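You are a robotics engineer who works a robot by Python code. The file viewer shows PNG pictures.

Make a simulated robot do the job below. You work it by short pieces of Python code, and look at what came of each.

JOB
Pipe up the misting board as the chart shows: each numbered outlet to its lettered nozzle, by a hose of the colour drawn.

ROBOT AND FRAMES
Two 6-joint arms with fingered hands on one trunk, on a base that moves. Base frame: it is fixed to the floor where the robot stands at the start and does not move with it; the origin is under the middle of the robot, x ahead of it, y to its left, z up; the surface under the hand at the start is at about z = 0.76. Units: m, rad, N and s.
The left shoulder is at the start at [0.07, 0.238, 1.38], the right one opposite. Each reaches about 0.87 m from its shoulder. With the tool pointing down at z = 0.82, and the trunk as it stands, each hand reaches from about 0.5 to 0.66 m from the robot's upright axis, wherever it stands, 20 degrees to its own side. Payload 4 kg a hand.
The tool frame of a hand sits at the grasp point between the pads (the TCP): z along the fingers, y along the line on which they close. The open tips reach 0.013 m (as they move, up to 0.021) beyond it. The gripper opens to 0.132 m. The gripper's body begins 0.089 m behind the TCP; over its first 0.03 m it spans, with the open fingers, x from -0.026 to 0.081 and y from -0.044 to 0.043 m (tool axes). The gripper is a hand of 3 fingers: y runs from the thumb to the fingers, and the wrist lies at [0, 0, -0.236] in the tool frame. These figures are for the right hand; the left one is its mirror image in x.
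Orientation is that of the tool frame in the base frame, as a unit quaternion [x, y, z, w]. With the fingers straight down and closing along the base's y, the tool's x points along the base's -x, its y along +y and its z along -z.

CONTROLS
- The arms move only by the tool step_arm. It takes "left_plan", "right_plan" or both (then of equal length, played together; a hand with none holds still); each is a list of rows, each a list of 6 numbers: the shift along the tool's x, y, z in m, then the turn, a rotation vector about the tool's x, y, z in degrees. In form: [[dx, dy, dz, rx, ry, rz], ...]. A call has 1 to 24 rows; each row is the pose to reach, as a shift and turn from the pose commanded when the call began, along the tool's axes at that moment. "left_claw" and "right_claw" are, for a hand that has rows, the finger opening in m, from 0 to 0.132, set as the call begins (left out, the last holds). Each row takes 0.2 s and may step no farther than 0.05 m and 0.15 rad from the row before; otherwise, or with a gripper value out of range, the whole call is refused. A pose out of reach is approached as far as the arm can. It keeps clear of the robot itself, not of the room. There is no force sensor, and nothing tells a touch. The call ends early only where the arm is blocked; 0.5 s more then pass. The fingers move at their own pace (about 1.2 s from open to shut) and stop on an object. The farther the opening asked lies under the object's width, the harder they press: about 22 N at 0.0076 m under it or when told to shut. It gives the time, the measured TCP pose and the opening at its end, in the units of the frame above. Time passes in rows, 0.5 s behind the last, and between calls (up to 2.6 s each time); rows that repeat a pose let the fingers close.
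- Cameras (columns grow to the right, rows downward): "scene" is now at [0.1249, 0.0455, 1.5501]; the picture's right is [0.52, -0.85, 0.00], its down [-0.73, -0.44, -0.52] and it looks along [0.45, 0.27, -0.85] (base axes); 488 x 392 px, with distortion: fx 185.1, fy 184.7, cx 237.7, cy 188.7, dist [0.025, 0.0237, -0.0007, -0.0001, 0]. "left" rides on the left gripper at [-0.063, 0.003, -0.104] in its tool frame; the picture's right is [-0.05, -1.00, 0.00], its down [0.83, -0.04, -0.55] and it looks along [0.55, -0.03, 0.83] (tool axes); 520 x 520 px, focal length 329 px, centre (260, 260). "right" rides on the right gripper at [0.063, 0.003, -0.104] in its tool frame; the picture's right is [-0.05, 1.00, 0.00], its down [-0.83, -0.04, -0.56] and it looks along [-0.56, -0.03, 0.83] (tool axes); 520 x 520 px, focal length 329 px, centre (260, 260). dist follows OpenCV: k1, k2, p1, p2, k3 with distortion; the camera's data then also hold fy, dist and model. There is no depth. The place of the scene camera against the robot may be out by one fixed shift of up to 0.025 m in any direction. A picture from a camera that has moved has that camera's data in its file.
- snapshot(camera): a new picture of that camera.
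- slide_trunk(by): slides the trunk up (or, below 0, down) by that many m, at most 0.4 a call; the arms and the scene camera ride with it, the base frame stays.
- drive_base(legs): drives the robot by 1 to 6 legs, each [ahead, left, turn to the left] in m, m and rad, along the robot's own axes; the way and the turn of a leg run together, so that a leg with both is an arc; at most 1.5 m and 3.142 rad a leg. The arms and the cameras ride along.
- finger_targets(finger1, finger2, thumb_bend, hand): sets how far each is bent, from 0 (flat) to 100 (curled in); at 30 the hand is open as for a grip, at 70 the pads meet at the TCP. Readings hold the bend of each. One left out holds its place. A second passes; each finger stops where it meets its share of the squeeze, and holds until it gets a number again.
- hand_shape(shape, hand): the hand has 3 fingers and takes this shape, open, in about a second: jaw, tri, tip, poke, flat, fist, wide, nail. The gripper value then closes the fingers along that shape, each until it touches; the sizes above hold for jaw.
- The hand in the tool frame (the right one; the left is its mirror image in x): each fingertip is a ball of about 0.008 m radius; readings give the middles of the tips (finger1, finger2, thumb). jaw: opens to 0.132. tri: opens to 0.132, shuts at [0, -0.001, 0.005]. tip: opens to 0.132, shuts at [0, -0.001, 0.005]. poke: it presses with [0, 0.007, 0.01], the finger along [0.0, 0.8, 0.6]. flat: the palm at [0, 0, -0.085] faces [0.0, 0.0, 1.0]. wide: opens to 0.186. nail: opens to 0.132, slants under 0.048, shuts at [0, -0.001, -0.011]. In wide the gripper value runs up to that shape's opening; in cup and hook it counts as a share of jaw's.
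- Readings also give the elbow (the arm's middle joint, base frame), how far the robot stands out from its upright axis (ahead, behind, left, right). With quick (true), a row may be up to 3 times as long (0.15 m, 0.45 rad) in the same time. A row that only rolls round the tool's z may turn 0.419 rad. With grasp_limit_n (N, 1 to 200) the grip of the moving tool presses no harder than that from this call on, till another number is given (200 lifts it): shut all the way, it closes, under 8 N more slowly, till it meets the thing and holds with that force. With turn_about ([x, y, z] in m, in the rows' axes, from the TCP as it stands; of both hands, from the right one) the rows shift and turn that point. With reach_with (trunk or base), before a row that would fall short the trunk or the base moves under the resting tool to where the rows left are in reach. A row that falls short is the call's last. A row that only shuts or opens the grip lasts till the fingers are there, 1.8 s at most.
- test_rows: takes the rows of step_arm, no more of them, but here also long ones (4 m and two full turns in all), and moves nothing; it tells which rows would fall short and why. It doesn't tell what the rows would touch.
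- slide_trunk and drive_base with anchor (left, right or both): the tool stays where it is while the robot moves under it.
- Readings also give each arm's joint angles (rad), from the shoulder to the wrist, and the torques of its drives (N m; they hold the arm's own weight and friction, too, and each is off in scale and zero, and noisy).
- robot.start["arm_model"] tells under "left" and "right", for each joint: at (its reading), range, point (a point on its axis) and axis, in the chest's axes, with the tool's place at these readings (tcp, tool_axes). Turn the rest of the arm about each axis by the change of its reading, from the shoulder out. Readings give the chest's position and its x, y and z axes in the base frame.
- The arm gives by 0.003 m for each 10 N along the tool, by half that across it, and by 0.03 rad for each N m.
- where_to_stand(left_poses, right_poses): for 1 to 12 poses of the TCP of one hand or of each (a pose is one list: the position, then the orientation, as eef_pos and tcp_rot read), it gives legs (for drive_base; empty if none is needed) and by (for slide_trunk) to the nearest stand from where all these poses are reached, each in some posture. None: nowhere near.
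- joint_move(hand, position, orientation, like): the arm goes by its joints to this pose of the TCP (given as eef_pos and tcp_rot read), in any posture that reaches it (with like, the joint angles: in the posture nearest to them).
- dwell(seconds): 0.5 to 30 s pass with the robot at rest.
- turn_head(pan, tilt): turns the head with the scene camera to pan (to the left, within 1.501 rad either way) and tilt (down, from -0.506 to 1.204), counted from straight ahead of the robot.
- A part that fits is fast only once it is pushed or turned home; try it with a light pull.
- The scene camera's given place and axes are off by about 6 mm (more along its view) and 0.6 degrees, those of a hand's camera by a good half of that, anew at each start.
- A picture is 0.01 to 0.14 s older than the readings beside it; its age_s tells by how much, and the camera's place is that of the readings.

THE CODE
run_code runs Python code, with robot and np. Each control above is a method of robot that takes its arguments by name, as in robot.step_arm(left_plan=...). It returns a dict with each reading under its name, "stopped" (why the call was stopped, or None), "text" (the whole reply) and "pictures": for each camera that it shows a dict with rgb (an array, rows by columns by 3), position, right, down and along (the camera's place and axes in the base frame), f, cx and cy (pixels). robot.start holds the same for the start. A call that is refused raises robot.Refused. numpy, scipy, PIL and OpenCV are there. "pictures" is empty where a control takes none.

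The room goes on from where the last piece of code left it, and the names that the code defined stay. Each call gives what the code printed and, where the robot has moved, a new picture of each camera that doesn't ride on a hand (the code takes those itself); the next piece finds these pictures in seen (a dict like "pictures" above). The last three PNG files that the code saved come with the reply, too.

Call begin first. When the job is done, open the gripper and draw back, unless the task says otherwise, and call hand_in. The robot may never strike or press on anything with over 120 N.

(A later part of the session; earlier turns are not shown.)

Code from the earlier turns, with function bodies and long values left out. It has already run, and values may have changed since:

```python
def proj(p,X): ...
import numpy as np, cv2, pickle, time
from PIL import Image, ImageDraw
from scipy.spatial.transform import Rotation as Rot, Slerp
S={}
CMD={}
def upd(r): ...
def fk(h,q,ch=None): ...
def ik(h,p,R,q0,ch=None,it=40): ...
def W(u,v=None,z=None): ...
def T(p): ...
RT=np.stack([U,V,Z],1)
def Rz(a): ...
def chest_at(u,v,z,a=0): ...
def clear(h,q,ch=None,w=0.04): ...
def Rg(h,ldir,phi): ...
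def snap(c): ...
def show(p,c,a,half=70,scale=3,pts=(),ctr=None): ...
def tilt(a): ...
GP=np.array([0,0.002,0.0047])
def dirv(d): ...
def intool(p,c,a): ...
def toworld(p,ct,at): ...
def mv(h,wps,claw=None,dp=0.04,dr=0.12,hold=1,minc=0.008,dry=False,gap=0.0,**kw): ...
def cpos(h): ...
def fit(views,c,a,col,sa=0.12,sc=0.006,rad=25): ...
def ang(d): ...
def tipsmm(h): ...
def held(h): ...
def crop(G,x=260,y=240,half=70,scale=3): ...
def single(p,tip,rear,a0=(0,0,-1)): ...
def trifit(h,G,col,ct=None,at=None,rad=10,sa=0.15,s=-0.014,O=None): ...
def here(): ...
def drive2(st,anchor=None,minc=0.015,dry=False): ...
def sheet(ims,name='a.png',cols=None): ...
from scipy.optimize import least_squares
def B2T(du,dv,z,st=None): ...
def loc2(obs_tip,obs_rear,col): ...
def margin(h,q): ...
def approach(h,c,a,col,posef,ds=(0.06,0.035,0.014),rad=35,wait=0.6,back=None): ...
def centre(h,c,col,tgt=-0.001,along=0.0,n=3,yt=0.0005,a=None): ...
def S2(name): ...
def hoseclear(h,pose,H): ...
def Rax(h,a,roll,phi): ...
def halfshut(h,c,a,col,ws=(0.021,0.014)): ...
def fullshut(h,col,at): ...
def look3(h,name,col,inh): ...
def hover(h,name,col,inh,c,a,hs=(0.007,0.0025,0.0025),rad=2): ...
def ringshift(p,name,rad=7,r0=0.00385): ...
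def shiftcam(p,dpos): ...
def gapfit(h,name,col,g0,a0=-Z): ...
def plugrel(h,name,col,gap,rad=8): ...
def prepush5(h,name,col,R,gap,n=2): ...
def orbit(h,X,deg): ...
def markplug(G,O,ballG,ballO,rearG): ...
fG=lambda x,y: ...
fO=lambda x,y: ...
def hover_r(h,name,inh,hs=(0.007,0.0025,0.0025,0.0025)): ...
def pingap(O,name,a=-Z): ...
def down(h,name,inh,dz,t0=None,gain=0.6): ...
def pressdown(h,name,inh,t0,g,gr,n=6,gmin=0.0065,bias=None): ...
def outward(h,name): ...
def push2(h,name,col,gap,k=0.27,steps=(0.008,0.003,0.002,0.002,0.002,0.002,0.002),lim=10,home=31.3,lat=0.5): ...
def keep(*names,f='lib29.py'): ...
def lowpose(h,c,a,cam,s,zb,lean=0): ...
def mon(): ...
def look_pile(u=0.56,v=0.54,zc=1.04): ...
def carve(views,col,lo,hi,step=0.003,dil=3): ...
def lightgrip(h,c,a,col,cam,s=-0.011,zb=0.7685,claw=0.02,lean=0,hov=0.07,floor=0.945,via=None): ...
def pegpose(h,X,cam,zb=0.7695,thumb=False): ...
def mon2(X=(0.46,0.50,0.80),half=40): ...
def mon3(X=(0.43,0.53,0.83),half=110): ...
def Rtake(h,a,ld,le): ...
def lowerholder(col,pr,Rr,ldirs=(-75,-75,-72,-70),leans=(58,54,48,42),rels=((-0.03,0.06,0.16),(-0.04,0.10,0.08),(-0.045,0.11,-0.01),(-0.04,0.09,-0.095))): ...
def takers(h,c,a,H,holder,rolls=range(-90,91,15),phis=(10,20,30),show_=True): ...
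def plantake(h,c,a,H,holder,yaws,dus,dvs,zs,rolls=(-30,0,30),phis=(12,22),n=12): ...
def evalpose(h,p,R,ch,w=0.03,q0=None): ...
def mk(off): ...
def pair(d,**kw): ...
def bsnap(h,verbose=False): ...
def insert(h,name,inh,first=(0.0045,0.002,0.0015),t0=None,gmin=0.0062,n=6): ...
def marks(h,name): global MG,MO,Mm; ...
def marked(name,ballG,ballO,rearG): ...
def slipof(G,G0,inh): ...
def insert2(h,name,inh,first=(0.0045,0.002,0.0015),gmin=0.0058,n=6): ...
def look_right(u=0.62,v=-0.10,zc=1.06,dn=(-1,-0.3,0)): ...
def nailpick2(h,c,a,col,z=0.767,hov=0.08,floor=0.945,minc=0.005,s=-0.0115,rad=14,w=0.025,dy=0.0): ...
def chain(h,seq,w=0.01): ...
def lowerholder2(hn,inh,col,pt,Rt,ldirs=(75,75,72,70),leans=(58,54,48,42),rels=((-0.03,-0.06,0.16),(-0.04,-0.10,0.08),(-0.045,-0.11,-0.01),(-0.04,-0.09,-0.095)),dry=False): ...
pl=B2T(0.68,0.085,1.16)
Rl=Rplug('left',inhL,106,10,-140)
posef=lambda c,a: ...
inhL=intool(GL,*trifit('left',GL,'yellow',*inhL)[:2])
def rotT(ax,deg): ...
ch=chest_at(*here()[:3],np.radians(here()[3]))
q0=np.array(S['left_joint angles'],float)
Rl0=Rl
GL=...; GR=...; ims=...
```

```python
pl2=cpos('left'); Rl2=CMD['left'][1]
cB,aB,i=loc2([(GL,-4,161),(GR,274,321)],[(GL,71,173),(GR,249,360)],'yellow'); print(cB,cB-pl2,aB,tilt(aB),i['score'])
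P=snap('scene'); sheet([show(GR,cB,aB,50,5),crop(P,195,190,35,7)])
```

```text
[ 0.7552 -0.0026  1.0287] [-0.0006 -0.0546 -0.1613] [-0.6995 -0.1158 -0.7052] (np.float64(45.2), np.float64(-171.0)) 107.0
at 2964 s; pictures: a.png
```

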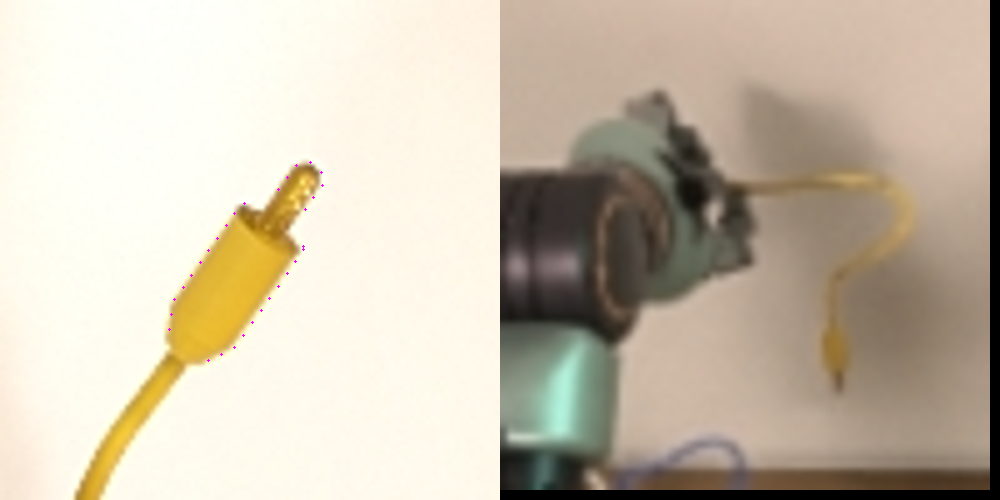

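```python
def hosefit2(cB,aB,obs,top,mid):
    P0=cB-0.028*aB; x0=np.r_[0.04,np.ravel(mid)]; mk=lambda x:[P0,P0-x[0]*aB,x[1:4],x[4:7],x[7:10],top]
    from scipy.special import comb
    def bz(Pc,n):
        t=np.linspace(0,1,n)[:,None]; k=len(Pc)-1; return sum(comb(k,i)*t**i*(1-t)**(k-i)*np.array(p) for i,p in enumerate(Pc))
    def f(x):
        B=bz(mk(x),200); BW=B@RT.T; L=np.linalg.norm(np.diff(B,axis=0),axis=1).sum()
        return np.concatenate([np.linalg.norm(proj(p,BW)[None]-np.array(pts,float)[:,None],axis=2).min(1)/(2 if p['f']>300 else 1) for p,pts in obs]+[(x-x0)/0.04,[(L-0.235)/0.02]])
    s=least_squares(f,x0); print('hose res',s.fun[:-11].round(1),'len',s.fun[-1]*0.02+0.235); return bz(mk(s.x),36)
def drawhose(ps,H):
    ims=[]
    for p in ps:
        im=Image.fromarray(p['rgb']); d=ImageDraw.Draw(im)
        for x,y in proj(p,H@RT.T): d.ellipse([x-1,y-1,x+1,y+1],fill=(255,0,255))
        ims.append(im)
    return ims
inhL2=intool(GL,*trifit('left',GL,'yellow',*inhL,rad=0)[:2]); cA,aA=toworld(GL,*inhL2); top=cA-0.028*aA
sc_=lambda x,y:(160+(x-500)/7,155+y/7)
HB=hosefit2(cB,aB,[(GL,[(90,176),(110,183),(125,200),(132,225),(180,325),(195,326),(210,318),(222,298),(240,275)]),(GR,[(240,372),(222,405),(207,445),(198,480),(200,515)]),(P,[sc_(835,290),sc_(870,255),sc_(910,215),sc_(885,183),sc_(820,182),sc_(760,188)])],top,[pl2+[0.05,-0.05,-0.09],pl2+[0.04,-0.12,-0.03],pl2+[0,-0.08,0.01]])
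print((HB[::3]-pl2).round(3)); sheet(drawhose([GL,GR,P],HB)); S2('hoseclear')
ch=chest_at(*here()[:3],np.radians(here()[3]))
for phi in (15,25,35):
    print(phi,[(roll,round(float(hoseclear('right',(cB-0.014*aB-T(Rax('right',aB,roll,phi)@GP),Rax('right',aB,roll,phi)),HB))*1000)) for roll in range(-180,180,20)])
```

```text
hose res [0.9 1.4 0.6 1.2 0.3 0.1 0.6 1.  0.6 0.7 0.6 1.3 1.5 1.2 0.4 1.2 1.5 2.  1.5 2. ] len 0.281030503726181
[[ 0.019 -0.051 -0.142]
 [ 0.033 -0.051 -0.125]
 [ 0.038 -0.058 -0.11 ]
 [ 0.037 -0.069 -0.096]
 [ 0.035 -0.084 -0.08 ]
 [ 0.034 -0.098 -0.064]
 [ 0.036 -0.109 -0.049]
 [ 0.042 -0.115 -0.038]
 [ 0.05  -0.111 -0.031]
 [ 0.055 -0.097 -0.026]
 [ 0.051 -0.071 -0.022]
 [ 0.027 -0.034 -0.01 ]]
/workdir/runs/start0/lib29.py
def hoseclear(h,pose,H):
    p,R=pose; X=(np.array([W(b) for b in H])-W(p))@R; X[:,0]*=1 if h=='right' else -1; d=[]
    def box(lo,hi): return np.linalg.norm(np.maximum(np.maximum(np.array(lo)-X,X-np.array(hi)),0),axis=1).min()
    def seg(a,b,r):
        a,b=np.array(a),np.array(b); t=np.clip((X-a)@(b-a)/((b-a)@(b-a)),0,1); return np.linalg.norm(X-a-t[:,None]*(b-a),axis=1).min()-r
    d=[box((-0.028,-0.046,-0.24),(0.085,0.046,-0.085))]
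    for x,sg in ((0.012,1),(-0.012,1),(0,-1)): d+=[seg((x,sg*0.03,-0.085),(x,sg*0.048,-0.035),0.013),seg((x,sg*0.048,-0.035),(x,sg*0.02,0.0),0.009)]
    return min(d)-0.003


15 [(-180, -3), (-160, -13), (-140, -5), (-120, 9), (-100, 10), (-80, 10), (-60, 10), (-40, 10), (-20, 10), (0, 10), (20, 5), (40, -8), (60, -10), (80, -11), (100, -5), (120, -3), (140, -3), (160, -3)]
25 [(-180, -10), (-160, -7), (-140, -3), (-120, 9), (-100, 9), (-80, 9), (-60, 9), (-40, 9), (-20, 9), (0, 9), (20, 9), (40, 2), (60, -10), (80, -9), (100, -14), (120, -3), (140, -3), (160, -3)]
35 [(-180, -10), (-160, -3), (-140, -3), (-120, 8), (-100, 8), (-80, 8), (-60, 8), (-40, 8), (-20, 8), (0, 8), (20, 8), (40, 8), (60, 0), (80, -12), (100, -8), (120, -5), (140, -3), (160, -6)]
at 2964 s; pictures: a.png
```

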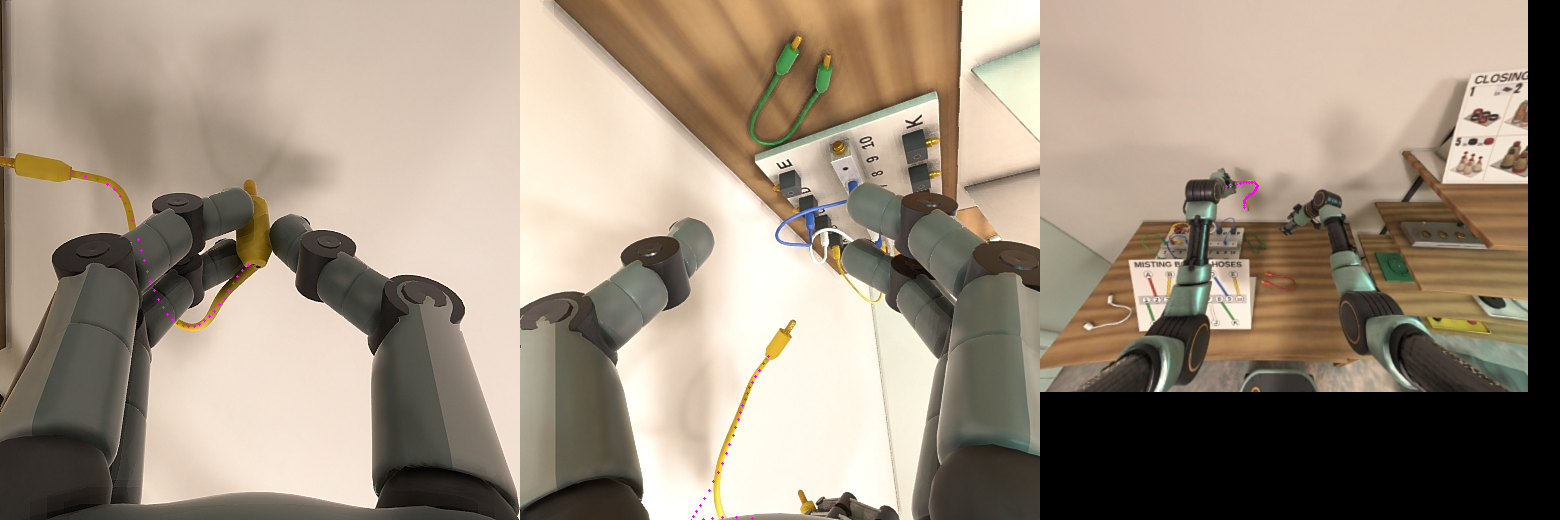

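```python
pA=B2T(0.62,0.21,1.2)
WP=[(B2T(0.65,0.21,1.195),Rz(15)@rotT(dirv(100),-20)@Rl0),(pA,Rg('left',-40,5))]+[(pA,Rg('left',ld,0)) for ld in (0,40,80,115)]+[(B2T(0.64,0.14,1.21),Rg('left',125,-25)),(B2T(0.655,0.04,1.22),Rg('left',125,-45))]
q=np.array(S['left_joint angles'],float)
for p,R in WP:
    q,er=ik('left',W(p),R,q,ch); print(p.round(3),'err %.3f marg %.2f'%(er,margin('left',q)),q.round(2),round(min(clear('left',q,ch,0.01).values()),3))
mv('left',WP,dry=True); print(cpos('right'))
```

```text
[0.711 0.057 1.195] err 0.000 marg 0.33 [ 0.51  0.02  0.    1.71  0.17 -1.63 -2.65] 0.147
[0.681 0.057 1.2  ] err 0.026 marg 0.00 [ 0.82 -0.03  0.    1.32  0.04 -2.01 -2.23] 0.148
[0.681 0.057 1.2  ] err 0.035 marg 0.00 [ 0.87 -0.06  0.    1.22 -0.04 -2.01 -1.55] 0.156
[0.681 0.057 1.2  ] err 0.035 marg 0.00 [ 0.87 -0.06  0.    1.22 -0.04 -2.01 -0.86] 0.131
[0.681 0.057 1.2  ] err 0.035 marg 0.00 [ 0.87 -0.06  0.    1.22 -0.04 -2.01 -0.16] 0.123
[0.681 0.057 1.2  ] err 0.035 marg 0.00 [ 0.87 -0.06  0.    1.22 -0.04 -2.01  0.45] 0.123
[ 0.701 -0.013  1.21 ] err 0.000 marg 0.12 [ 0.74 -0.04  0.    1.43  0.34 -1.89  0.78] 0.134
[ 0.717 -0.113  1.22 ] err 0.000 marg 0.17 [ 0.62 -0.16  0.    1.5   0.46 -1.59  0.81] 0.127
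left err 0.0423 margin 0.00 clear 0.116 wall armgap 0.121 q [ 0.61 -0.17  0.    1.53  0.45 -1.6   0.81]
[ 0.6766 -0.1783  1.0255]
at 2964 s; pictures: none, as the robot has not moved
```

```python
WP=[(B2T(0.65,0.21,1.195),Rz(15)@rotT(dirv(100),-20)@Rl0)]
for q7 in (-2.3,-1.6,-0.9,-0.2,0.45):
    p,R,_=fk('left',np.array([0.68,0.0,0,1.38,0.05,-1.82,q7])); WP.append((T(p),R))
print(WP[1][0],T(WP[1][1][:,2]))
WP+=[(B2T(0.65,0.14,1.20),Rg('left',125,-29)),(B2T(0.655,0.06,1.21),Rg('left',125,-45))]
if mv('left',WP,dry=True):
    ims=[]
    for i,wp in enumerate(WP):
        mv('left',[wp],dp=0.008,dr=0.05,hold=0); GL=snap('left'); info=trifit('left',GL,'yellow',*inhL,rad=0)[2]; print(info['score'],info['ct'],info['at'],held('left'))
        ims.append(Image.fromarray(GL['rgb']).resize((390,390)))
        if held('left')<0.018: break
    upd(robot.dwell(seconds=1.5)); GL=snap('left'); GR=snap('right'); sheet(ims,'b.png',cols=4); sheet([Image.fromarray(GL['rgb']),Image.fromarray(GR['rgb'])])
```

```text
[0.7073 0.0758 1.1471] [ 0.236  -0.0471 -0.9706]
left err 0.0000 margin 0.17 clear 0.116 wall armgap 0.132 q [ 0.59 -0.12  0.    1.53  0.5  -1.59  0.8 ]
41.8 [-6.6  1.3 17.6] [-0.453  0.073  0.888] 0.025300000000000003
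36.9 [-6.7  1.3 17.3] [-0.465  0.062  0.883] 0.025300000000000003
44.3 [-6.7  1.2 17.4] [-0.465  0.063  0.883] 0.025300000000000003
33.2 [-6.3  1.1 17.6] [-0.433  0.05   0.9  ] 0.025300000000000003
30.6 [-8.4  2.  13.1] [-0.7    0.162  0.696] 0.0246
22.4 [-6.   0.8 15. ] [-0.492  0.095  0.865] 0.0246
33.9 [-6.   1.2 17.6] [-0.416  0.055  0.908] 0.0246
37.1 [-5.9  1.1 17.5] [-0.414  0.044  0.909] 0.0246
at 2998 s; pictures: scene, b.png, a.png
```

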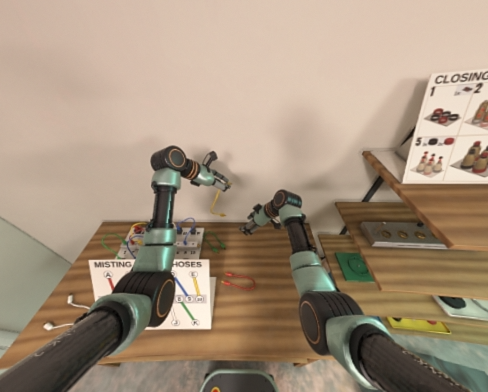

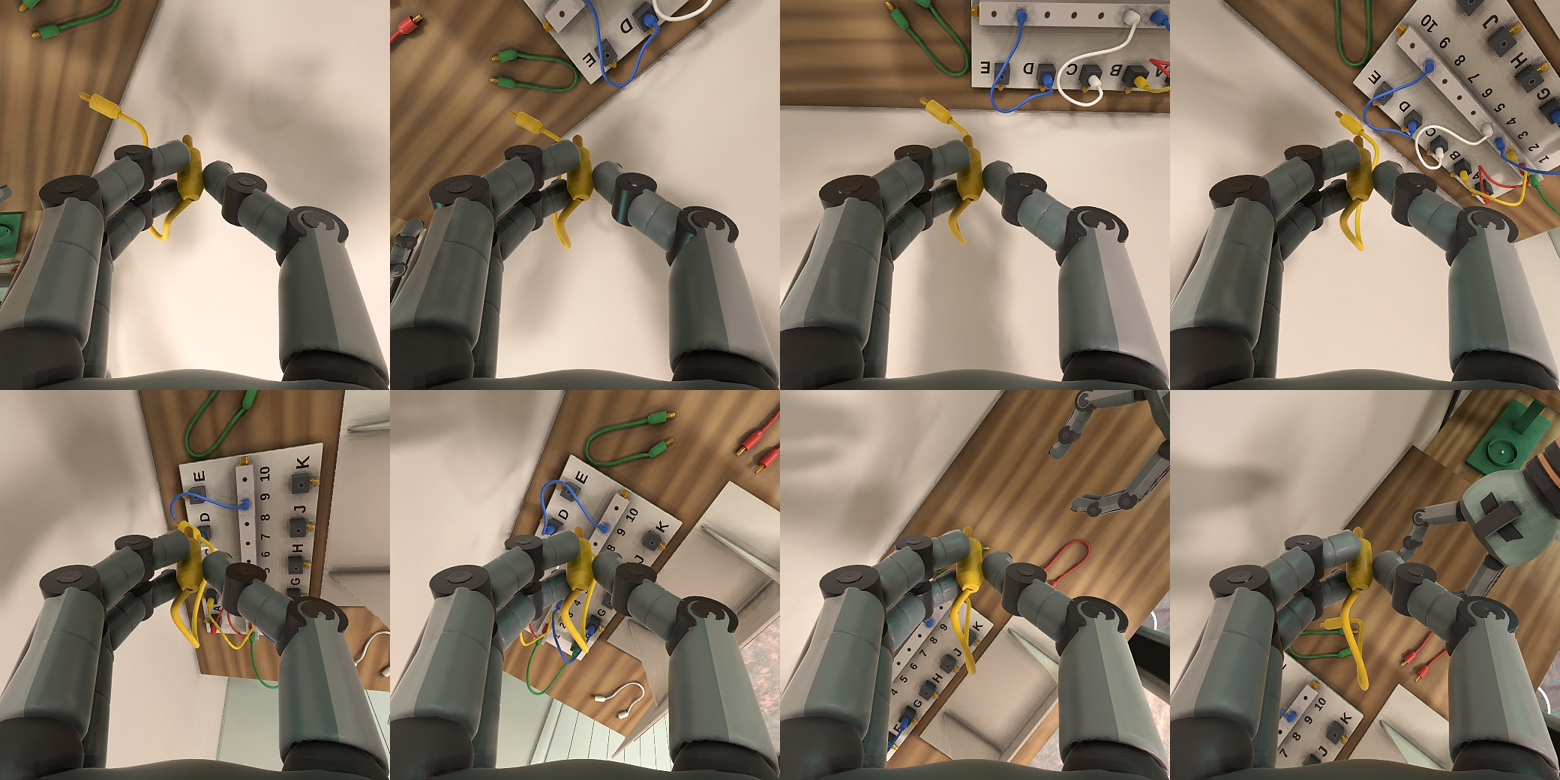

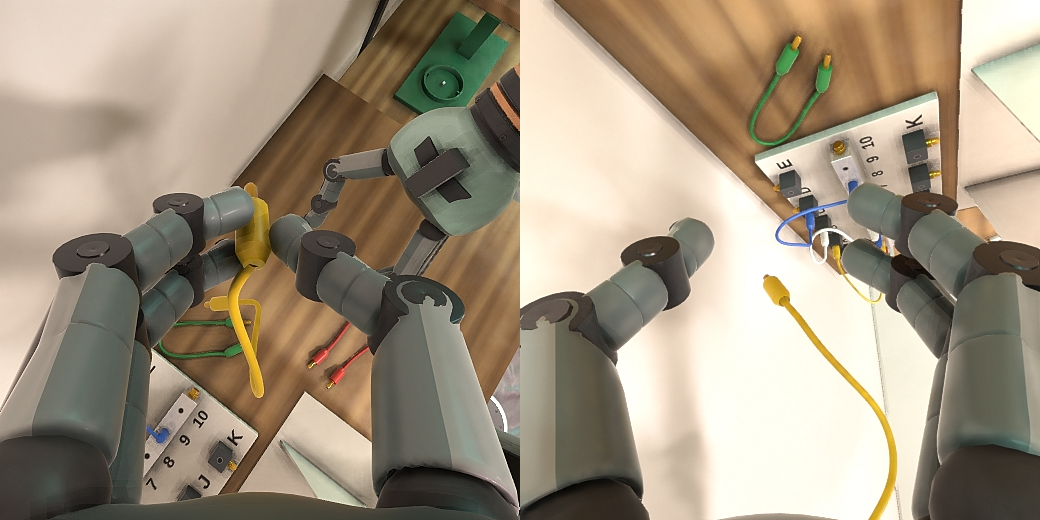

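```python
pl=cpos('left'); Rl=CMD['left'][1]; P=snap('scene')
cB,aB,i=loc2([(GL,204,304),(GR,246,273)],[(GL,238,303),(GR,265,304)],'yellow'); print(cB,cB-pl,aB,tilt(aB),i['score'])
inhL=intool(GL,*trifit('left',GL,'yellow',*inhL,rad=0)[:2]); cA,aA=toworld(GL,*inhL); top=cA-0.028*aA
HB=hosefit2(cB,aB,[(GL,[(256,305),(255,330),(254,360),(258,394),(250,360),(240,330),(233,300),(240,277)]),(GR,[(280,322),(305,352),(340,385),(362,415),(372,450),(368,485),(357,515)]),(P,[(214,211),(213,205),(217,194)])],top,[pl+[-0.03,0.02,-0.12],pl+[-0.07,0.07,-0.08],pl+[-0.03,0.03,-0.02]])
print((HB[::3]-pl).round(3)); sheet(drawhose([GL,GR,P],HB)+[show(GL,cB,aB,50,5),show(GR,cB,aB,50,5)],cols=3)
NEG7=True; o=takers('right',cB,aB,HB,(pl,Rl),rolls=range(-90,46,15),phis=(15,25))
```

```text
[ 0.7384 -0.0643  1.0016] [ 0.0217  0.0288 -0.2084] [ 0.5925  0.4642 -0.6584] (np.float64(48.8), np.float64(38.0)) 57.7
hose res [0.9 0.3 0.2 1.1 0.4 0.4 1.4 1.8 0.4 0.5 0.2 0.6 0.4 0.3 0.6 3.7 0.6 0.5] len 0.24862170970370756
[[ 0.005  0.016 -0.19 ]
 [-0.01   0.008 -0.171]
 [-0.018  0.014 -0.158]
 [-0.025  0.026 -0.147]
 [-0.033  0.039 -0.137]
 [-0.041  0.049 -0.126]
 [-0.047  0.054 -0.112]
 [-0.048  0.055 -0.097]
 [-0.043  0.051 -0.079]
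 [-0.032  0.043 -0.06 ]
 [-0.017  0.031 -0.038]
 [-0.006  0.018 -0.014]]
at 2998 s; pictures: a.png
```

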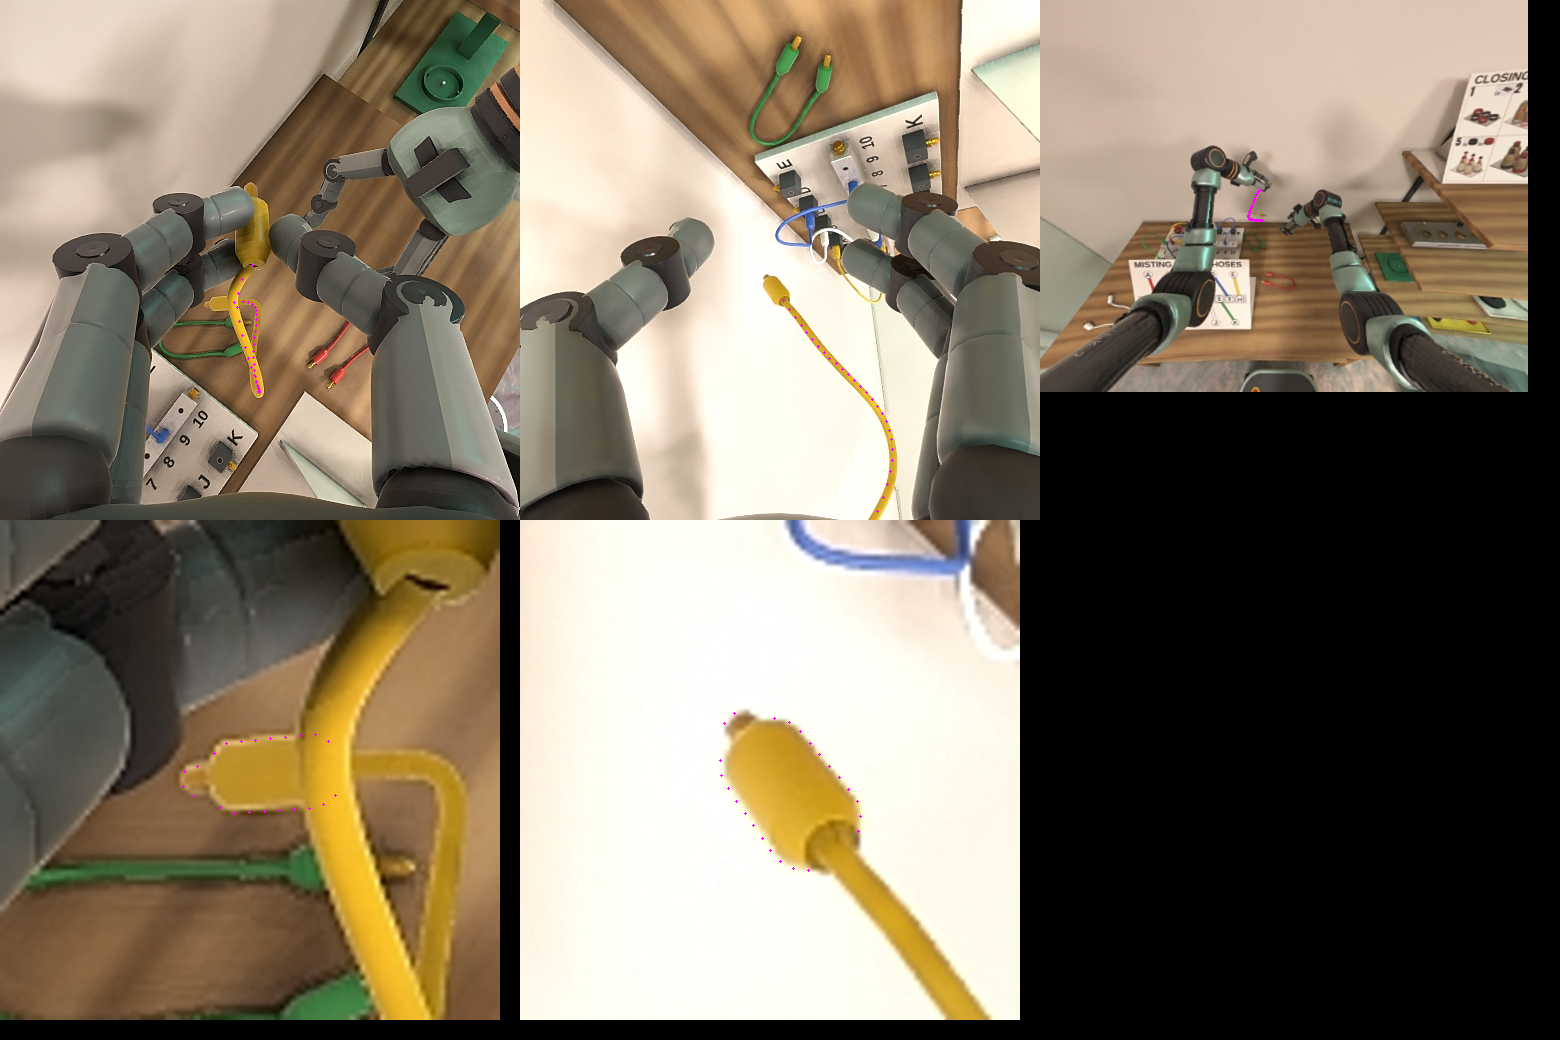

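```python
o=plantake('right',cB,aB,HB,(pl,Rl),(-10,0,12),(0.62,0.66),(0.04,0.01,-0.02),(1.22,1.28),rolls=(-45,-25,-5),phis=(16,26))
```

```text
0 marg dy du dv z roll phi mH mT clear gap hose arch
at 2998 s; pictures: none, as the robot has not moved
```

```python
ch=chest_at(*here()[:3],np.radians(here()[3]))
for dv in (0.06,0.02,-0.02):
  for dy in (-20,0,15):
    p2=B2T(0.66,dv,1.25); r=evalpose('left',p2,Rz(dy)@Rl,ch,0.01); print('holder',dv,dy,None if r is None else (round(r[1],2),r[0].round(2)))
for dv in (0.08,0.04,0.0):
  for D in (38,55,70):
    aa=Rz(D-38)@aB; cc=B2T(0.675,dv,1.04); row=[]
    for roll in (-60,-40,-20,0):
        R=Rax('right',aa,roll,22); r=evalpose('right',cc-0.014*aa-T(R@GP),R,ch,0.03); row.append(None if r is None else (round(float(r[1]),2),float(r[0][1].round(2)),float(r[0][6].round(2))))
    print('taker',dv,D,row)
```

```text
holder 0.06 -20 (np.float64(0.27), array([ 0.84, -0.03,  0.  ,  1.23,  0.74, -1.74,  0.53]))
holder 0.06 0 (np.float64(0.24), array([ 0.68, -0.11,  0.  ,  1.51,  0.52, -1.65,  0.84]))
holder 0.06 15 None
holder 0.02 -20 (np.float64(0.27), array([ 0.84, -0.12,  0.  ,  1.21,  0.66, -1.71,  0.55]))
holder 0.02 0 (np.float64(0.14), array([ 0.68, -0.21,  0.  ,  1.49,  0.41, -1.63,  0.84]))
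holder 0.02 15 None
holder -0.02 -20 (np.float64(0.19), array([ 0.85, -0.2 ,  0.  ,  1.18,  0.59, -1.68,  0.56]))
holder -0.02 0 (np.float64(0.04), array([ 0.69, -0.31,  0.  ,  1.45,  0.31, -1.6 ,  0.84]))
holder -0.02 15 None
taker 0.08 38 [None, None, None, (-0.09, -0.35, -2.87)]
taker 0.08 55 [None, None, None, None]
taker 0.08 70 [None, None, None, None]
taker 0.04 38 [None, None, None, (-0.02, -0.28, -2.85)]
taker 0.04 55 [None, None, None, None]
taker 0.04 70 [None, None, None, None]
taker 0.0 38 [None, None, None, (0.06, -0.2, -2.83)]
taker 0.0 55 [None, None, None, None]
taker 0.0 70 [None, None, None, None]
at 2998 s; pictures: none, as the robot has not moved
```

```python
o=plantake('right',cB,aB,HB,(pl,Rl),(-12,-4,4),(0.64,0.68,0.71),(0.02,-0.005,-0.03),(1.25,1.33),rolls=(5,20,35),phis=(24,33))
```

```text
0 marg dy du dv z roll phi mH mT clear gap hose arch
at 2998 s; pictures: none, as the robot has not moved
```

```python
for phi in (15,25,35):
    print(phi,[(roll,round(float(hoseclear('right',(cB-0.014*aB-T(Rax('right',aB,roll,phi)@GP),Rax('right',aB,roll,phi)),HB))*1000)) for roll in range(-20,100,15)])
for z in (1.04,1.12):
 for dv in (0.02,-0.01):
  for D in (30,42,55):
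    aa=Rz(D-38)@aB; cc=B2T(0.69,dv,z); row=[]
    for roll in (0,15,30,45):
        R=Rax('right',aa,roll,27); r=evalpose('right',cc-0.014*aa-T(R@GP),R,ch,0.03); row.append(None if r is None else (round(float(r[1]),2),float(r[0][1].round(2)),float(r[0][6].round(2))))
    print('taker',z,dv,D,row)
for du in (0.66,0.70):
 for le in (45,62):
  for ld in (125,135,145):
    row=[]
    for dv in (0.02,-0.01,-0.04):
        r=evalpose('left',B2T(du,dv,1.27),Rg('left',ld,-le),ch,0.01); row.append(None if r is None else round(float(r[1]),2))
    print('holder',du,le,ld,row)
```

```text
15 [(-20, 10), (-5, 10), (10, 5), (25, -5), (40, -15), (55, -6), (70, -13), (85, -7)]
25 [(-20, 9), (-5, 9), (10, 9), (25, 4), (40, -6), (55, -14), (70, -7), (85, -13)]
35 [(-20, 8), (-5, 8), (10, 8), (25, 8), (40, 3), (55, -6), (70, -15), (85, -7)]
taker 1.04 0.02 30 [None, (-0.08, -0.34, -2.7), (-0.14, -0.4, -1.96), None]
taker 1.04 0.02 42 [None, (0.02, -0.24, -2.84), (-0.04, -0.3, -2.42), (-0.1, -0.36, -1.82)]
taker 1.04 0.02 55 [None, (0.01, -0.14, -2.99), (0.08, -0.19, -2.62), (0.01, -0.25, -2.17)]
taker 1.04 -0.01 30 [None, (-0.03, -0.28, -2.65), (-0.09, -0.35, -2.01), None]
taker 1.04 -0.01 42 [None, (0.08, -0.18, -2.82), (0.02, -0.24, -2.4), (-0.05, -0.3, -1.84)]
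taker 1.04 -0.01 55 [None, (0.02, -0.09, -2.98), (0.13, -0.13, -2.61), (0.07, -0.19, -2.17)]
taker 1.12 0.02 30 [(-0.09, -0.34, -2.59), None, None, None]
taker 1.12 0.02 42 [(0.04, -0.22, -2.76), (-0.03, -0.29, -2.43), (-0.11, -0.36, -2.05), None]
taker 1.12 0.02 55 [(0.07, -0.12, -2.93), (0.1, -0.17, -2.62), (0.03, -0.23, -2.26), (-0.04, -0.3, -1.88)]
taker 1.12 -0.01 30 [(-0.02, -0.27, -2.57), (-0.09, -0.35, -2.21), None, None]
taker 1.12 -0.01 42 [(0.1, -0.15, -2.75), (0.04, -0.22, -2.42), (-0.04, -0.29, -2.04), (-0.12, -0.37, -1.63)]
taker 1.12 -0.01 55 [(0.07, -0.06, -2.94), (0.17, -0.1, -2.61), (0.1, -0.16, -2.26), (0.03, -0.23, -1.87)]
holder 0.66 45 125 [0.15, 0.07, 0.0]
holder 0.66 45 135 [0.06, -0.02, None]
holder 0.66 45 145 [None, None, None]
holder 0.66 62 125 [0.19, 0.1, 0.02]
holder 0.66 62 135 [0.07, -0.02, None]
holder 0.66 62 145 [-0.07, None, None]
holder 0.7 45 125 [0.21, 0.14, 0.08]
holder 0.7 45 135 [0.13, 0.06, None]
holder 0.7 45 145 [None, None, None]
holder 0.7 62 125 [0.24, 0.17, 0.1]
holder 0.7 62 135 [0.14, 0.06, -0.01]
holder 0.7 62 145 [None, None, None]
at 2998 s; pictures: none, as the robot has not moved
```

```python
def rollz(R,deg): return R@Rot.from_rotvec([0,0,np.radians(deg)]).as_matrix()
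for ld in (105,112):
  for ro in (-40,40):
    for P_ in ((0.70,-0.04,1.30),(0.70,-0.06,1.30)):
        R=rollz(Rg('left',ld,-55),ro); r=evalpose('left',B2T(*P_),R,ch,0.01); print(ld,ro,P_,'cam',T(-R[:,0]).round(2),'rear az',round(ang(-T(R@inhL[1]))),None if r is None else (round(float(r[1]),2),round(float(r[2]),3),r[0].round(2)))
```

```text
105 -40 (0.7, -0.04, 1.3) cam [ 0.73 -0.26  0.63] rear az 123 None
105 -40 (0.7, -0.06, 1.3) cam [ 0.73 -0.26  0.63] rear az 123 None
105 40 (0.7, -0.04, 1.3) cam [-0.51 -0.59  0.63] rear az 91 (0.23, 0.071, array([ 1.  , -0.17,  0.  ,  0.96,  0.78, -1.52, -0.17]))
105 40 (0.7, -0.06, 1.3) cam [-0.51 -0.59  0.63] rear az 91 (0.2, 0.071, array([ 1.01, -0.21,  0.  ,  0.93,  0.75, -1.5 , -0.17]))
112 -40 (0.7, -0.04, 1.3) cam [ 0.76 -0.17  0.63] rear az 130 None
112 -40 (0.7, -0.06, 1.3) cam [ 0.76 -0.17  0.63] rear az 130 None
112 40 (0.7, -0.04, 1.3) cam [-0.43 -0.65  0.63] rear az 98 (0.2, 0.076, array([ 0.92, -0.2 ,  0.  ,  1.12,  0.68, -1.5 , -0.05]))
112 40 (0.7, -0.06, 1.3) cam [-0.43 -0.65  0.63] rear az 98 (0.16, 0.076, array([ 0.93, -0.24,  0.  ,  1.09,  0.65, -1.47, -0.04]))
at 2998 s; pictures: none, as the robot has not moved
```

```python
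NEG7=False
for ld in (105,112):
  for ro in (-40,):
    for P_ in ((0.70,-0.04,1.30),(0.70,-0.06,1.30)):
        R=rollz(Rg('left',ld,-55),ro); r=evalpose('left',B2T(*P_),R,ch,0.01); print(ld,ro,P_,'cam',T(-R[:,0]).round(2),'rear az',round(ang(-T(R@inhL[1]))),None if r is None else (round(float(r[1]),2),round(float(r[2]),3),r[0].round(2)))
```

```text
105 -40 (0.7, -0.04, 1.3) cam [ 0.73 -0.26  0.63] rear az 123 (0.23, 0.073, array([ 1.  , -0.17,  0.  ,  0.96,  0.78, -1.52,  1.23]))
105 -40 (0.7, -0.06, 1.3) cam [ 0.73 -0.26  0.63] rear az 123 (0.2, 0.073, array([ 1.01, -0.21,  0.  ,  0.93,  0.75, -1.5 ,  1.23]))
112 -40 (0.7, -0.04, 1.3) cam [ 0.76 -0.17  0.63] rear az 130 (0.2, 0.082, array([ 0.92, -0.2 ,  0.  ,  1.11,  0.68, -1.5 ,  1.35]))
112 -40 (0.7, -0.06, 1.3) cam [ 0.76 -0.17  0.63] rear az 130 (0.16, 0.082, array([ 0.93, -0.24,  0.  ,  1.09,  0.65, -1.47,  1.36]))
at 2998 s; pictures: none, as the robot has not moved
```

```python
aa=Rz(17)@aB; RT_=Rax('right',aa,15,27); cc=B2T(0.705,-0.01,1.09); g=cc-0.014*aa-T(RT_@GP); cam=T(RT_[:,0]); back=cam*0.6-T(RT_[:,2])*0.8; print(g,back,cpos('right'))
mv('right',[(g+0.10*back,RT_)],dp=0.015,dr=0.08,hold=0,claw=0.04)
pl=B2T(0.695,-0.045,1.30); Rl=rollz(Rg('left',112,-55),-40); mv('left',[(pl,Rl)],dp=0.005,dr=0.035,hold=2); upd(robot.dwell(seconds=2.0))
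GL=snap('left'); GR=snap('right'); print(trifit('left',GL,'yellow',*inhL,rad=0)[2],tipsmm('left')); sheet([Image.fromarray(GL['rgb']).resize((780,780)),Image.fromarray(GR['rgb']).resize((780,780))])
```

```text
[ 0.7594 -0.1762  1.1   ] [-0.7072 -0.6069 -0.3628] [ 0.6766 -0.1783  1.0255]
{'n': [46], 'med': 0.16, 'score': 37.4, 's': -0.0144, 'ct': array([-6. ,  1.3, 17.6]), 'at': array([-0.418,  0.066,  0.906])} [[-12.2, 8.4, 5.3], [11.5, 11.1, 6.2], [-0.2, -13.9, 4.9]]
at 3010 s; pictures: scene, a.png
```

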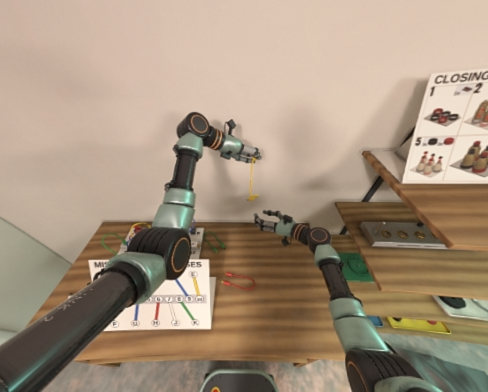

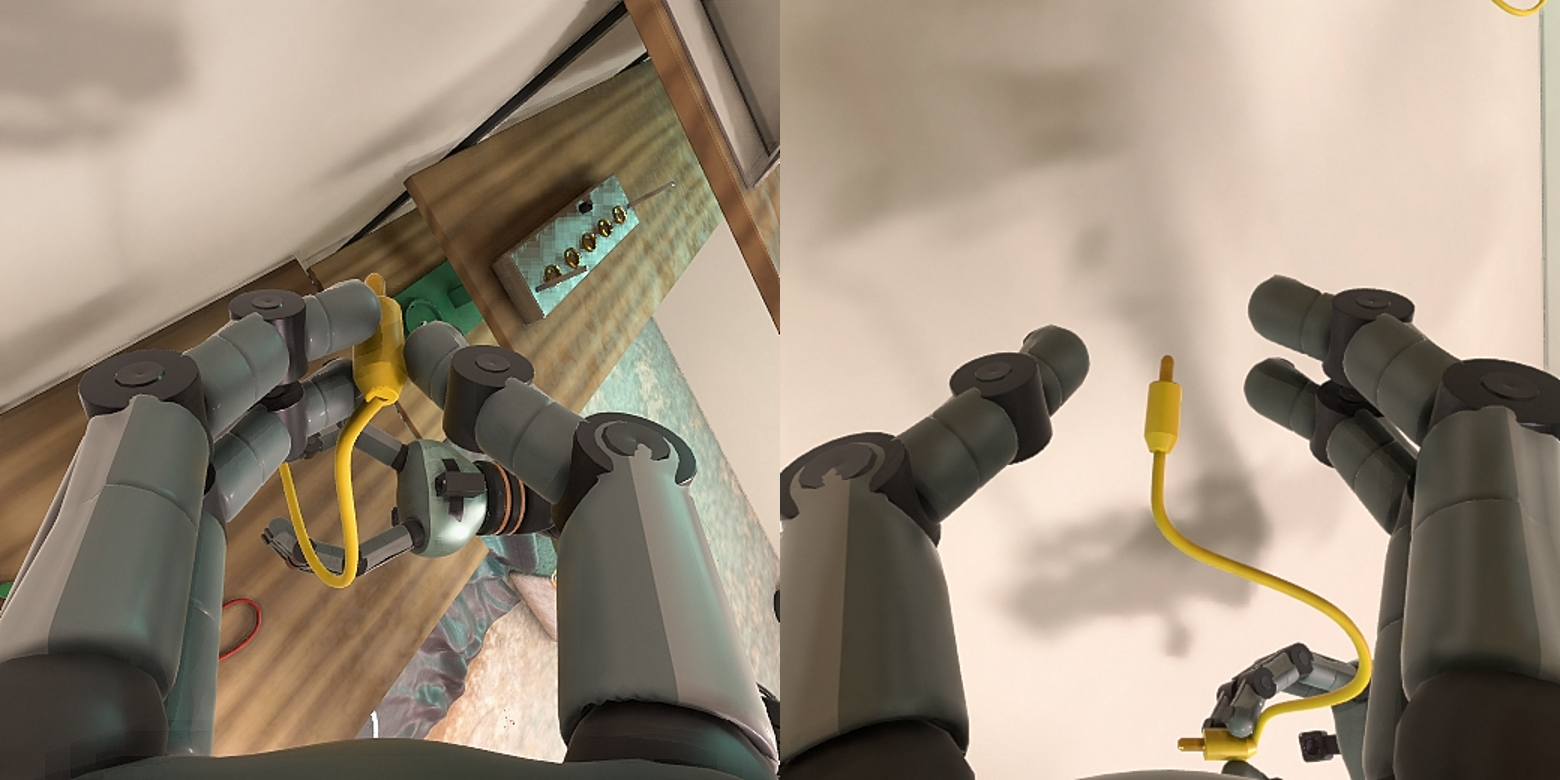

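```python
mv('right',[(cpos('right')+[0.025,-0.005,0.03],None)],dp=0.02,hold=3); upd(robot.dwell(seconds=0.8)); GR2=snap('right'); P=snap('scene')
c0,a0=single(GR,(258,237),(252,301),a0=aa); c,a,info=fit([GR],c0,a0,'yellow',rad=3,sa=0.3,sc=0.02); print(c,a,tilt(a),info['score'])
cB,aB,info=fit([GR,GR2],c,a,'yellow',rad=20,sa=0.3,sc=0.02); print(cB,cB-pl,aB,tilt(aB),info['score'])
sheet([show(GR,cB,aB,50,5),show(GR2,cB,aB,50,5),Image.fromarray(GR2['rgb'])])
```

```text
[ 0.7518 -0.1885  1.0952] [ 0.2447  0.618  -0.7472] (np.float64(41.7), np.float64(68.0)) 59.0
[ 0.7503 -0.1905  1.0942] [-0.007   0.0074 -0.2058] [ 0.2555  0.6207 -0.7413] (np.float64(42.2), np.float64(68.0)) 133.1
at 3011 s; pictures: scene, a.png
```

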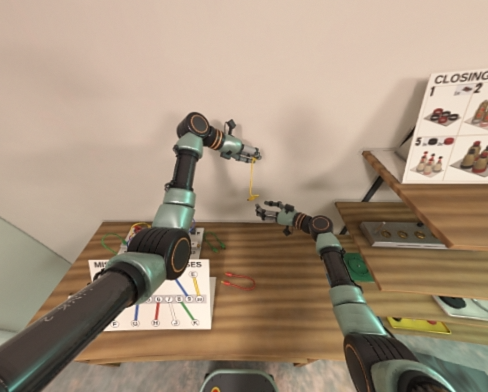

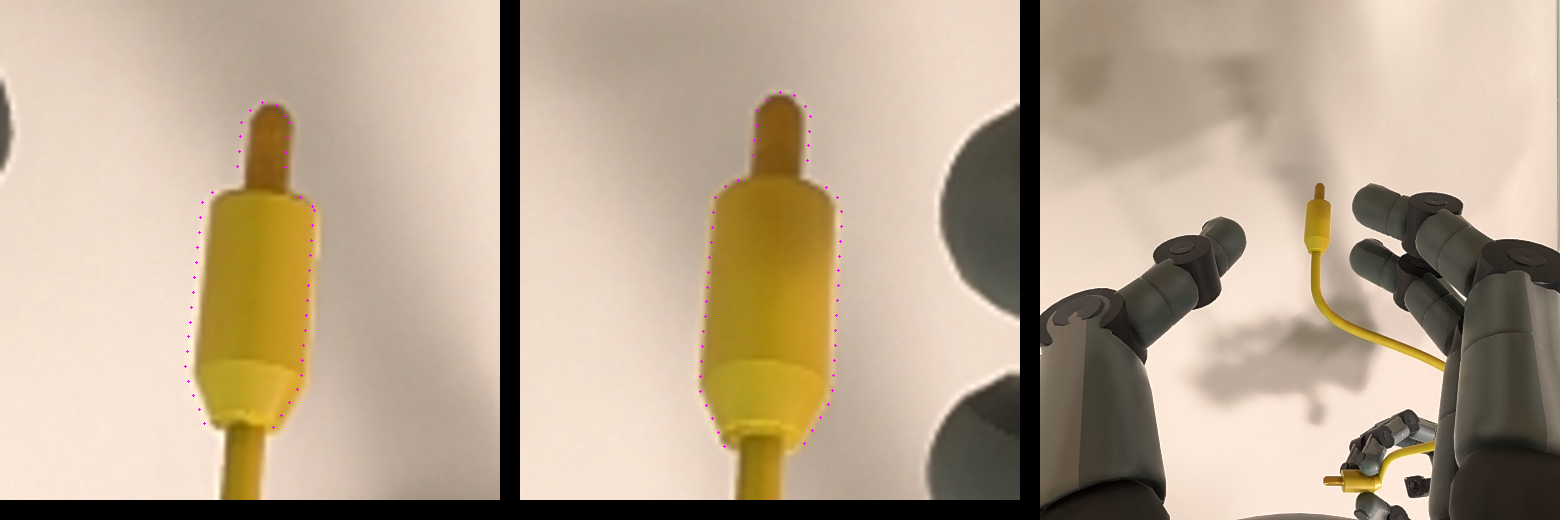

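```python
inhL=intool(GL,*trifit('left',GL,'yellow',*inhL,rad=0)[:2]); cA,aA=toworld(GL,*inhL); top=cA-0.028*aA
f15=lambda L,o=0:[((x-o)/1.5,y/1.5) for x,y in L]
HB=hosefit2(cB,aB,[(GL,f15([(285,470),(297,525),(318,565),(340,582),(351,550),(345,490),(347,440),(370,408)])),(GR,f15([(1158,480),(1163,520),(1195,552),(1260,576),(1325,605),(1360,645),(1355,688),(1310,700),(1270,712)],780)),(GR2,[(276,290),(290,316),(330,337),(400,365),(390,445),(350,455)])],top,[pl+[-0.03,-0.03,-0.12],pl+[-0.08,0.04,-0.08],pl+[-0.02,0.02,-0.02]])
print((HB[::3]-pl).round(3)); sheet(drawhose([GL,GR,GR2],HB)); o=takers('right',cB,aB,HB,(pl,Rl),rolls=range(-10,46,8),phis=(16,24,32))
```

```text
hose res [0.6 0.5 0.3 0.6 0.1 0.2 0.6 0.6 0.8 0.5 0.3 0.6 0.8 0.4 1.1 0.4 0.5 0.5 0.4 0.5 0.6 0.2 1.7] len 0.24867409562589307
[[-0.014 -0.01  -0.185]
 [-0.022 -0.022 -0.165]
 [-0.029 -0.021 -0.152]
 [-0.04  -0.012 -0.143]
 [-0.052 -0.002 -0.133]
 [-0.065  0.006 -0.121]
 [-0.075  0.011 -0.107]
 [-0.077  0.014 -0.091]
 [-0.071  0.014 -0.075]
 [-0.055  0.013 -0.057]
 [-0.034  0.011 -0.039]
 [-0.014  0.009 -0.017]]
(-10, 32, 0.19, 0.086, 0.146, 0.008) z [ 0.28  0.92 -0.28] [ 0.83  0.05  0.    0.46  1.39 -1.25  2.81]
(6, 16, 0.23, 0.093, 0.122, 0.01) z [ 0.35  0.77 -0.53] [ 0.64 -0.01  0.    0.98  0.94 -1.23 -2.77]
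(6, 24, 0.1, 0.095, 0.137, 0.009) z [ 0.39  0.83 -0.41] [ 0.61  0.01  0.    0.93  1.13 -1.17 -2.9 ]
(14, 16, 0.31, 0.098, 0.12, 0.005) z [ 0.38  0.75 -0.53] [ 0.61 -0.02  0.    1.04  0.91 -1.21 -2.61]
(14, 24, 0.28, 0.1, 0.134, 0.009) z [ 0.44  0.8  -0.41] [ 0.56  0.    0.    1.02  1.09 -1.12 -2.72]
(14, 32, 0.12, 0.103, 0.14, 0.008) z [ 0.48  0.83 -0.28] [ 0.53  0.02  0.    0.97  1.29 -1.05 -2.88]
(22, 16, 0.29, 0.103, 0.117, -0.001) z [ 0.41  0.73 -0.54] [ 0.58 -0.03  0.    1.09  0.87 -1.19 -2.44]
(22, 24, 0.29, 0.105, 0.128, 0.006) z [ 0.48  0.77 -0.42] [ 0.52 -0.01  0.    1.1   1.02 -1.08 -2.54]
(22, 32, 0.29, 0.105, 0.135, 0.008) z [ 0.54  0.79 -0.3 ] [ 0.47 -0.    0.    1.08  1.21 -0.99 -2.69]
(30, 16, 0.27, 0.107, 0.114, -0.006) z [ 0.44  0.71 -0.55] [ 0.55 -0.04  0.    1.14  0.82 -1.18 -2.27]
(30, 24, 0.26, 0.107, 0.123, 0.001) z [ 0.52  0.73 -0.44] [ 0.48 -0.03  0.    1.17  0.95 -1.05 -2.36]
(30, 32, 0.25, 0.107, 0.13, 0.007) z [ 0.59  0.74 -0.32] [ 0.42 -0.03  0.    1.17  1.11 -0.93 -2.49]
(38, 16, 0.25, 0.11, 0.109, -0.012) z [ 0.46  0.68 -0.57] [ 0.53 -0.06  0.    1.18  0.76 -1.17 -2.1 ]
(38, 24, 0.23, 0.11, 0.117, -0.005) z [ 0.56  0.69 -0.46] [ 0.45 -0.06  0.    1.24  0.86 -1.03 -2.17]
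(38, 32, 0.21, 0.11, 0.124, 0.002) z [ 0.64  0.69 -0.35] [ 0.38 -0.06  0.    1.25  0.99 -0.89 -2.29]
at 3011 s; pictures: a.png
```

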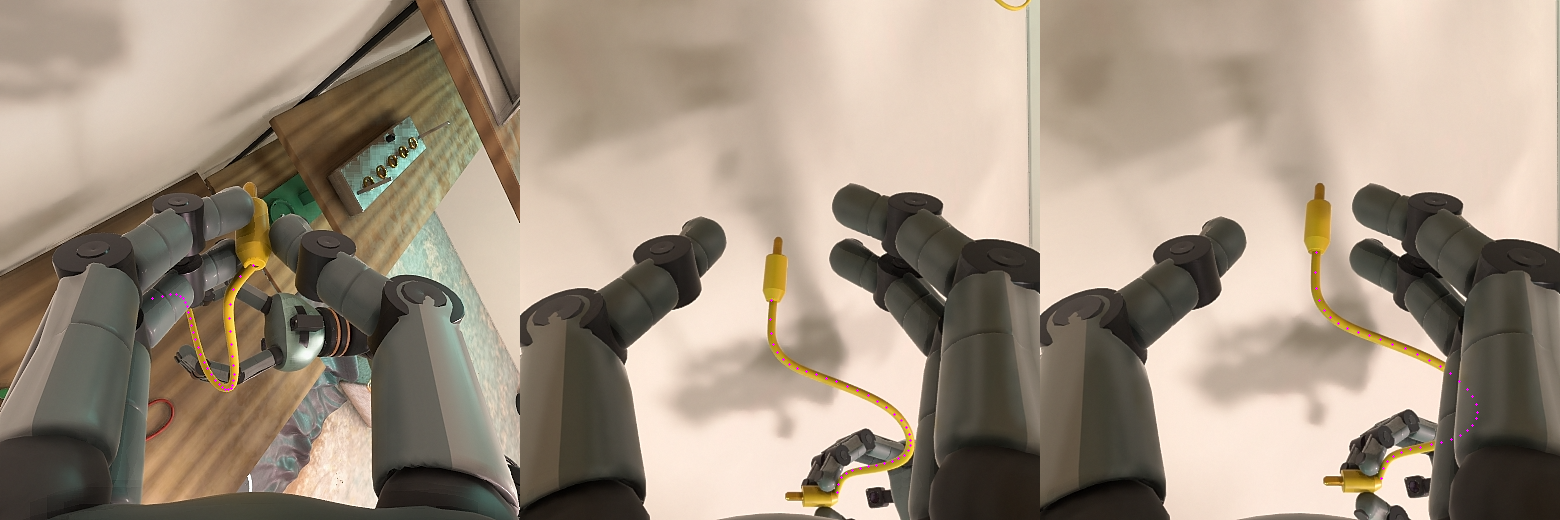

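```python
RT_=Rax('right',aB,10,22); posef=lambda c,a:(c-0.014*a-T(RT_@GP),RT_); cam=T(RT_[:,0]); back=cam*0.6-T(RT_[:,2])*0.8; PLUMB=False
c,a,views,ims=approach('right',cB,aB,'yellow',posef,back=back,ds=(0.055,0.03,0.012),rad=25)
c,a,O,ok=centre('right',c,'yellow',n=4,along=0.0,tgt=-0.0012,a=a); ims+=[show(O,c,a,65,3)]
if ok: ims+=halfshut('right',c,a,'yellow')
sheet(ims+[Image.fromarray(O['rgb']).resize((390,390))],cols=4)
```

```text
d 0.055 [ 0.7517 -0.1869  1.0943] [ 0.27  0.61 -0.75] 57.6 in tool [-34.7   0.4  48.2] [ 0.38 -0.02  0.92]
d 0.03 [ 0.7512 -0.1895  1.094 ] [ 0.28  0.61 -0.74] 69.6 in tool [-16.5   0.3  22.7] [ 0.37 -0.03  0.93]
d 0.012 [ 0.7508 -0.1903  1.095 ] [ 0.28  0.61 -0.74] 77.0 in tool [-6.5 -0.2  9. ] [ 0.37 -0.03  0.93]
[ 0.7511 -0.1897  1.0951] off [-6.9 -0.2  9.6] across -10.0 along 6.3 [ 0.38 -0.03  0.93] 76.9
[ 0.7513 -0.1901  1.0939] off [ 1.1  0.2 -1.3] across 1.5 along -0.8 [ 0.38 -0.03  0.92] 83.8
0.021 [[12.9, 18.6, 5.1], [-11.9, 18.7, 4.7], [0.0, -18.6, 3.3]] across 1.8 along -1.1 y 0.2 [ 0.37 -0.03  0.93] 80.6
0.014 [[11.3, 14.1, 4.8], [-12.0, 11.6, 3.6], [0.2, -12.3, 3.6]] across 1.8 along -0.7 y 0.6 [ 0.36 -0.06  0.93] 46.4
at 3023 s; pictures: scene, a.png
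```

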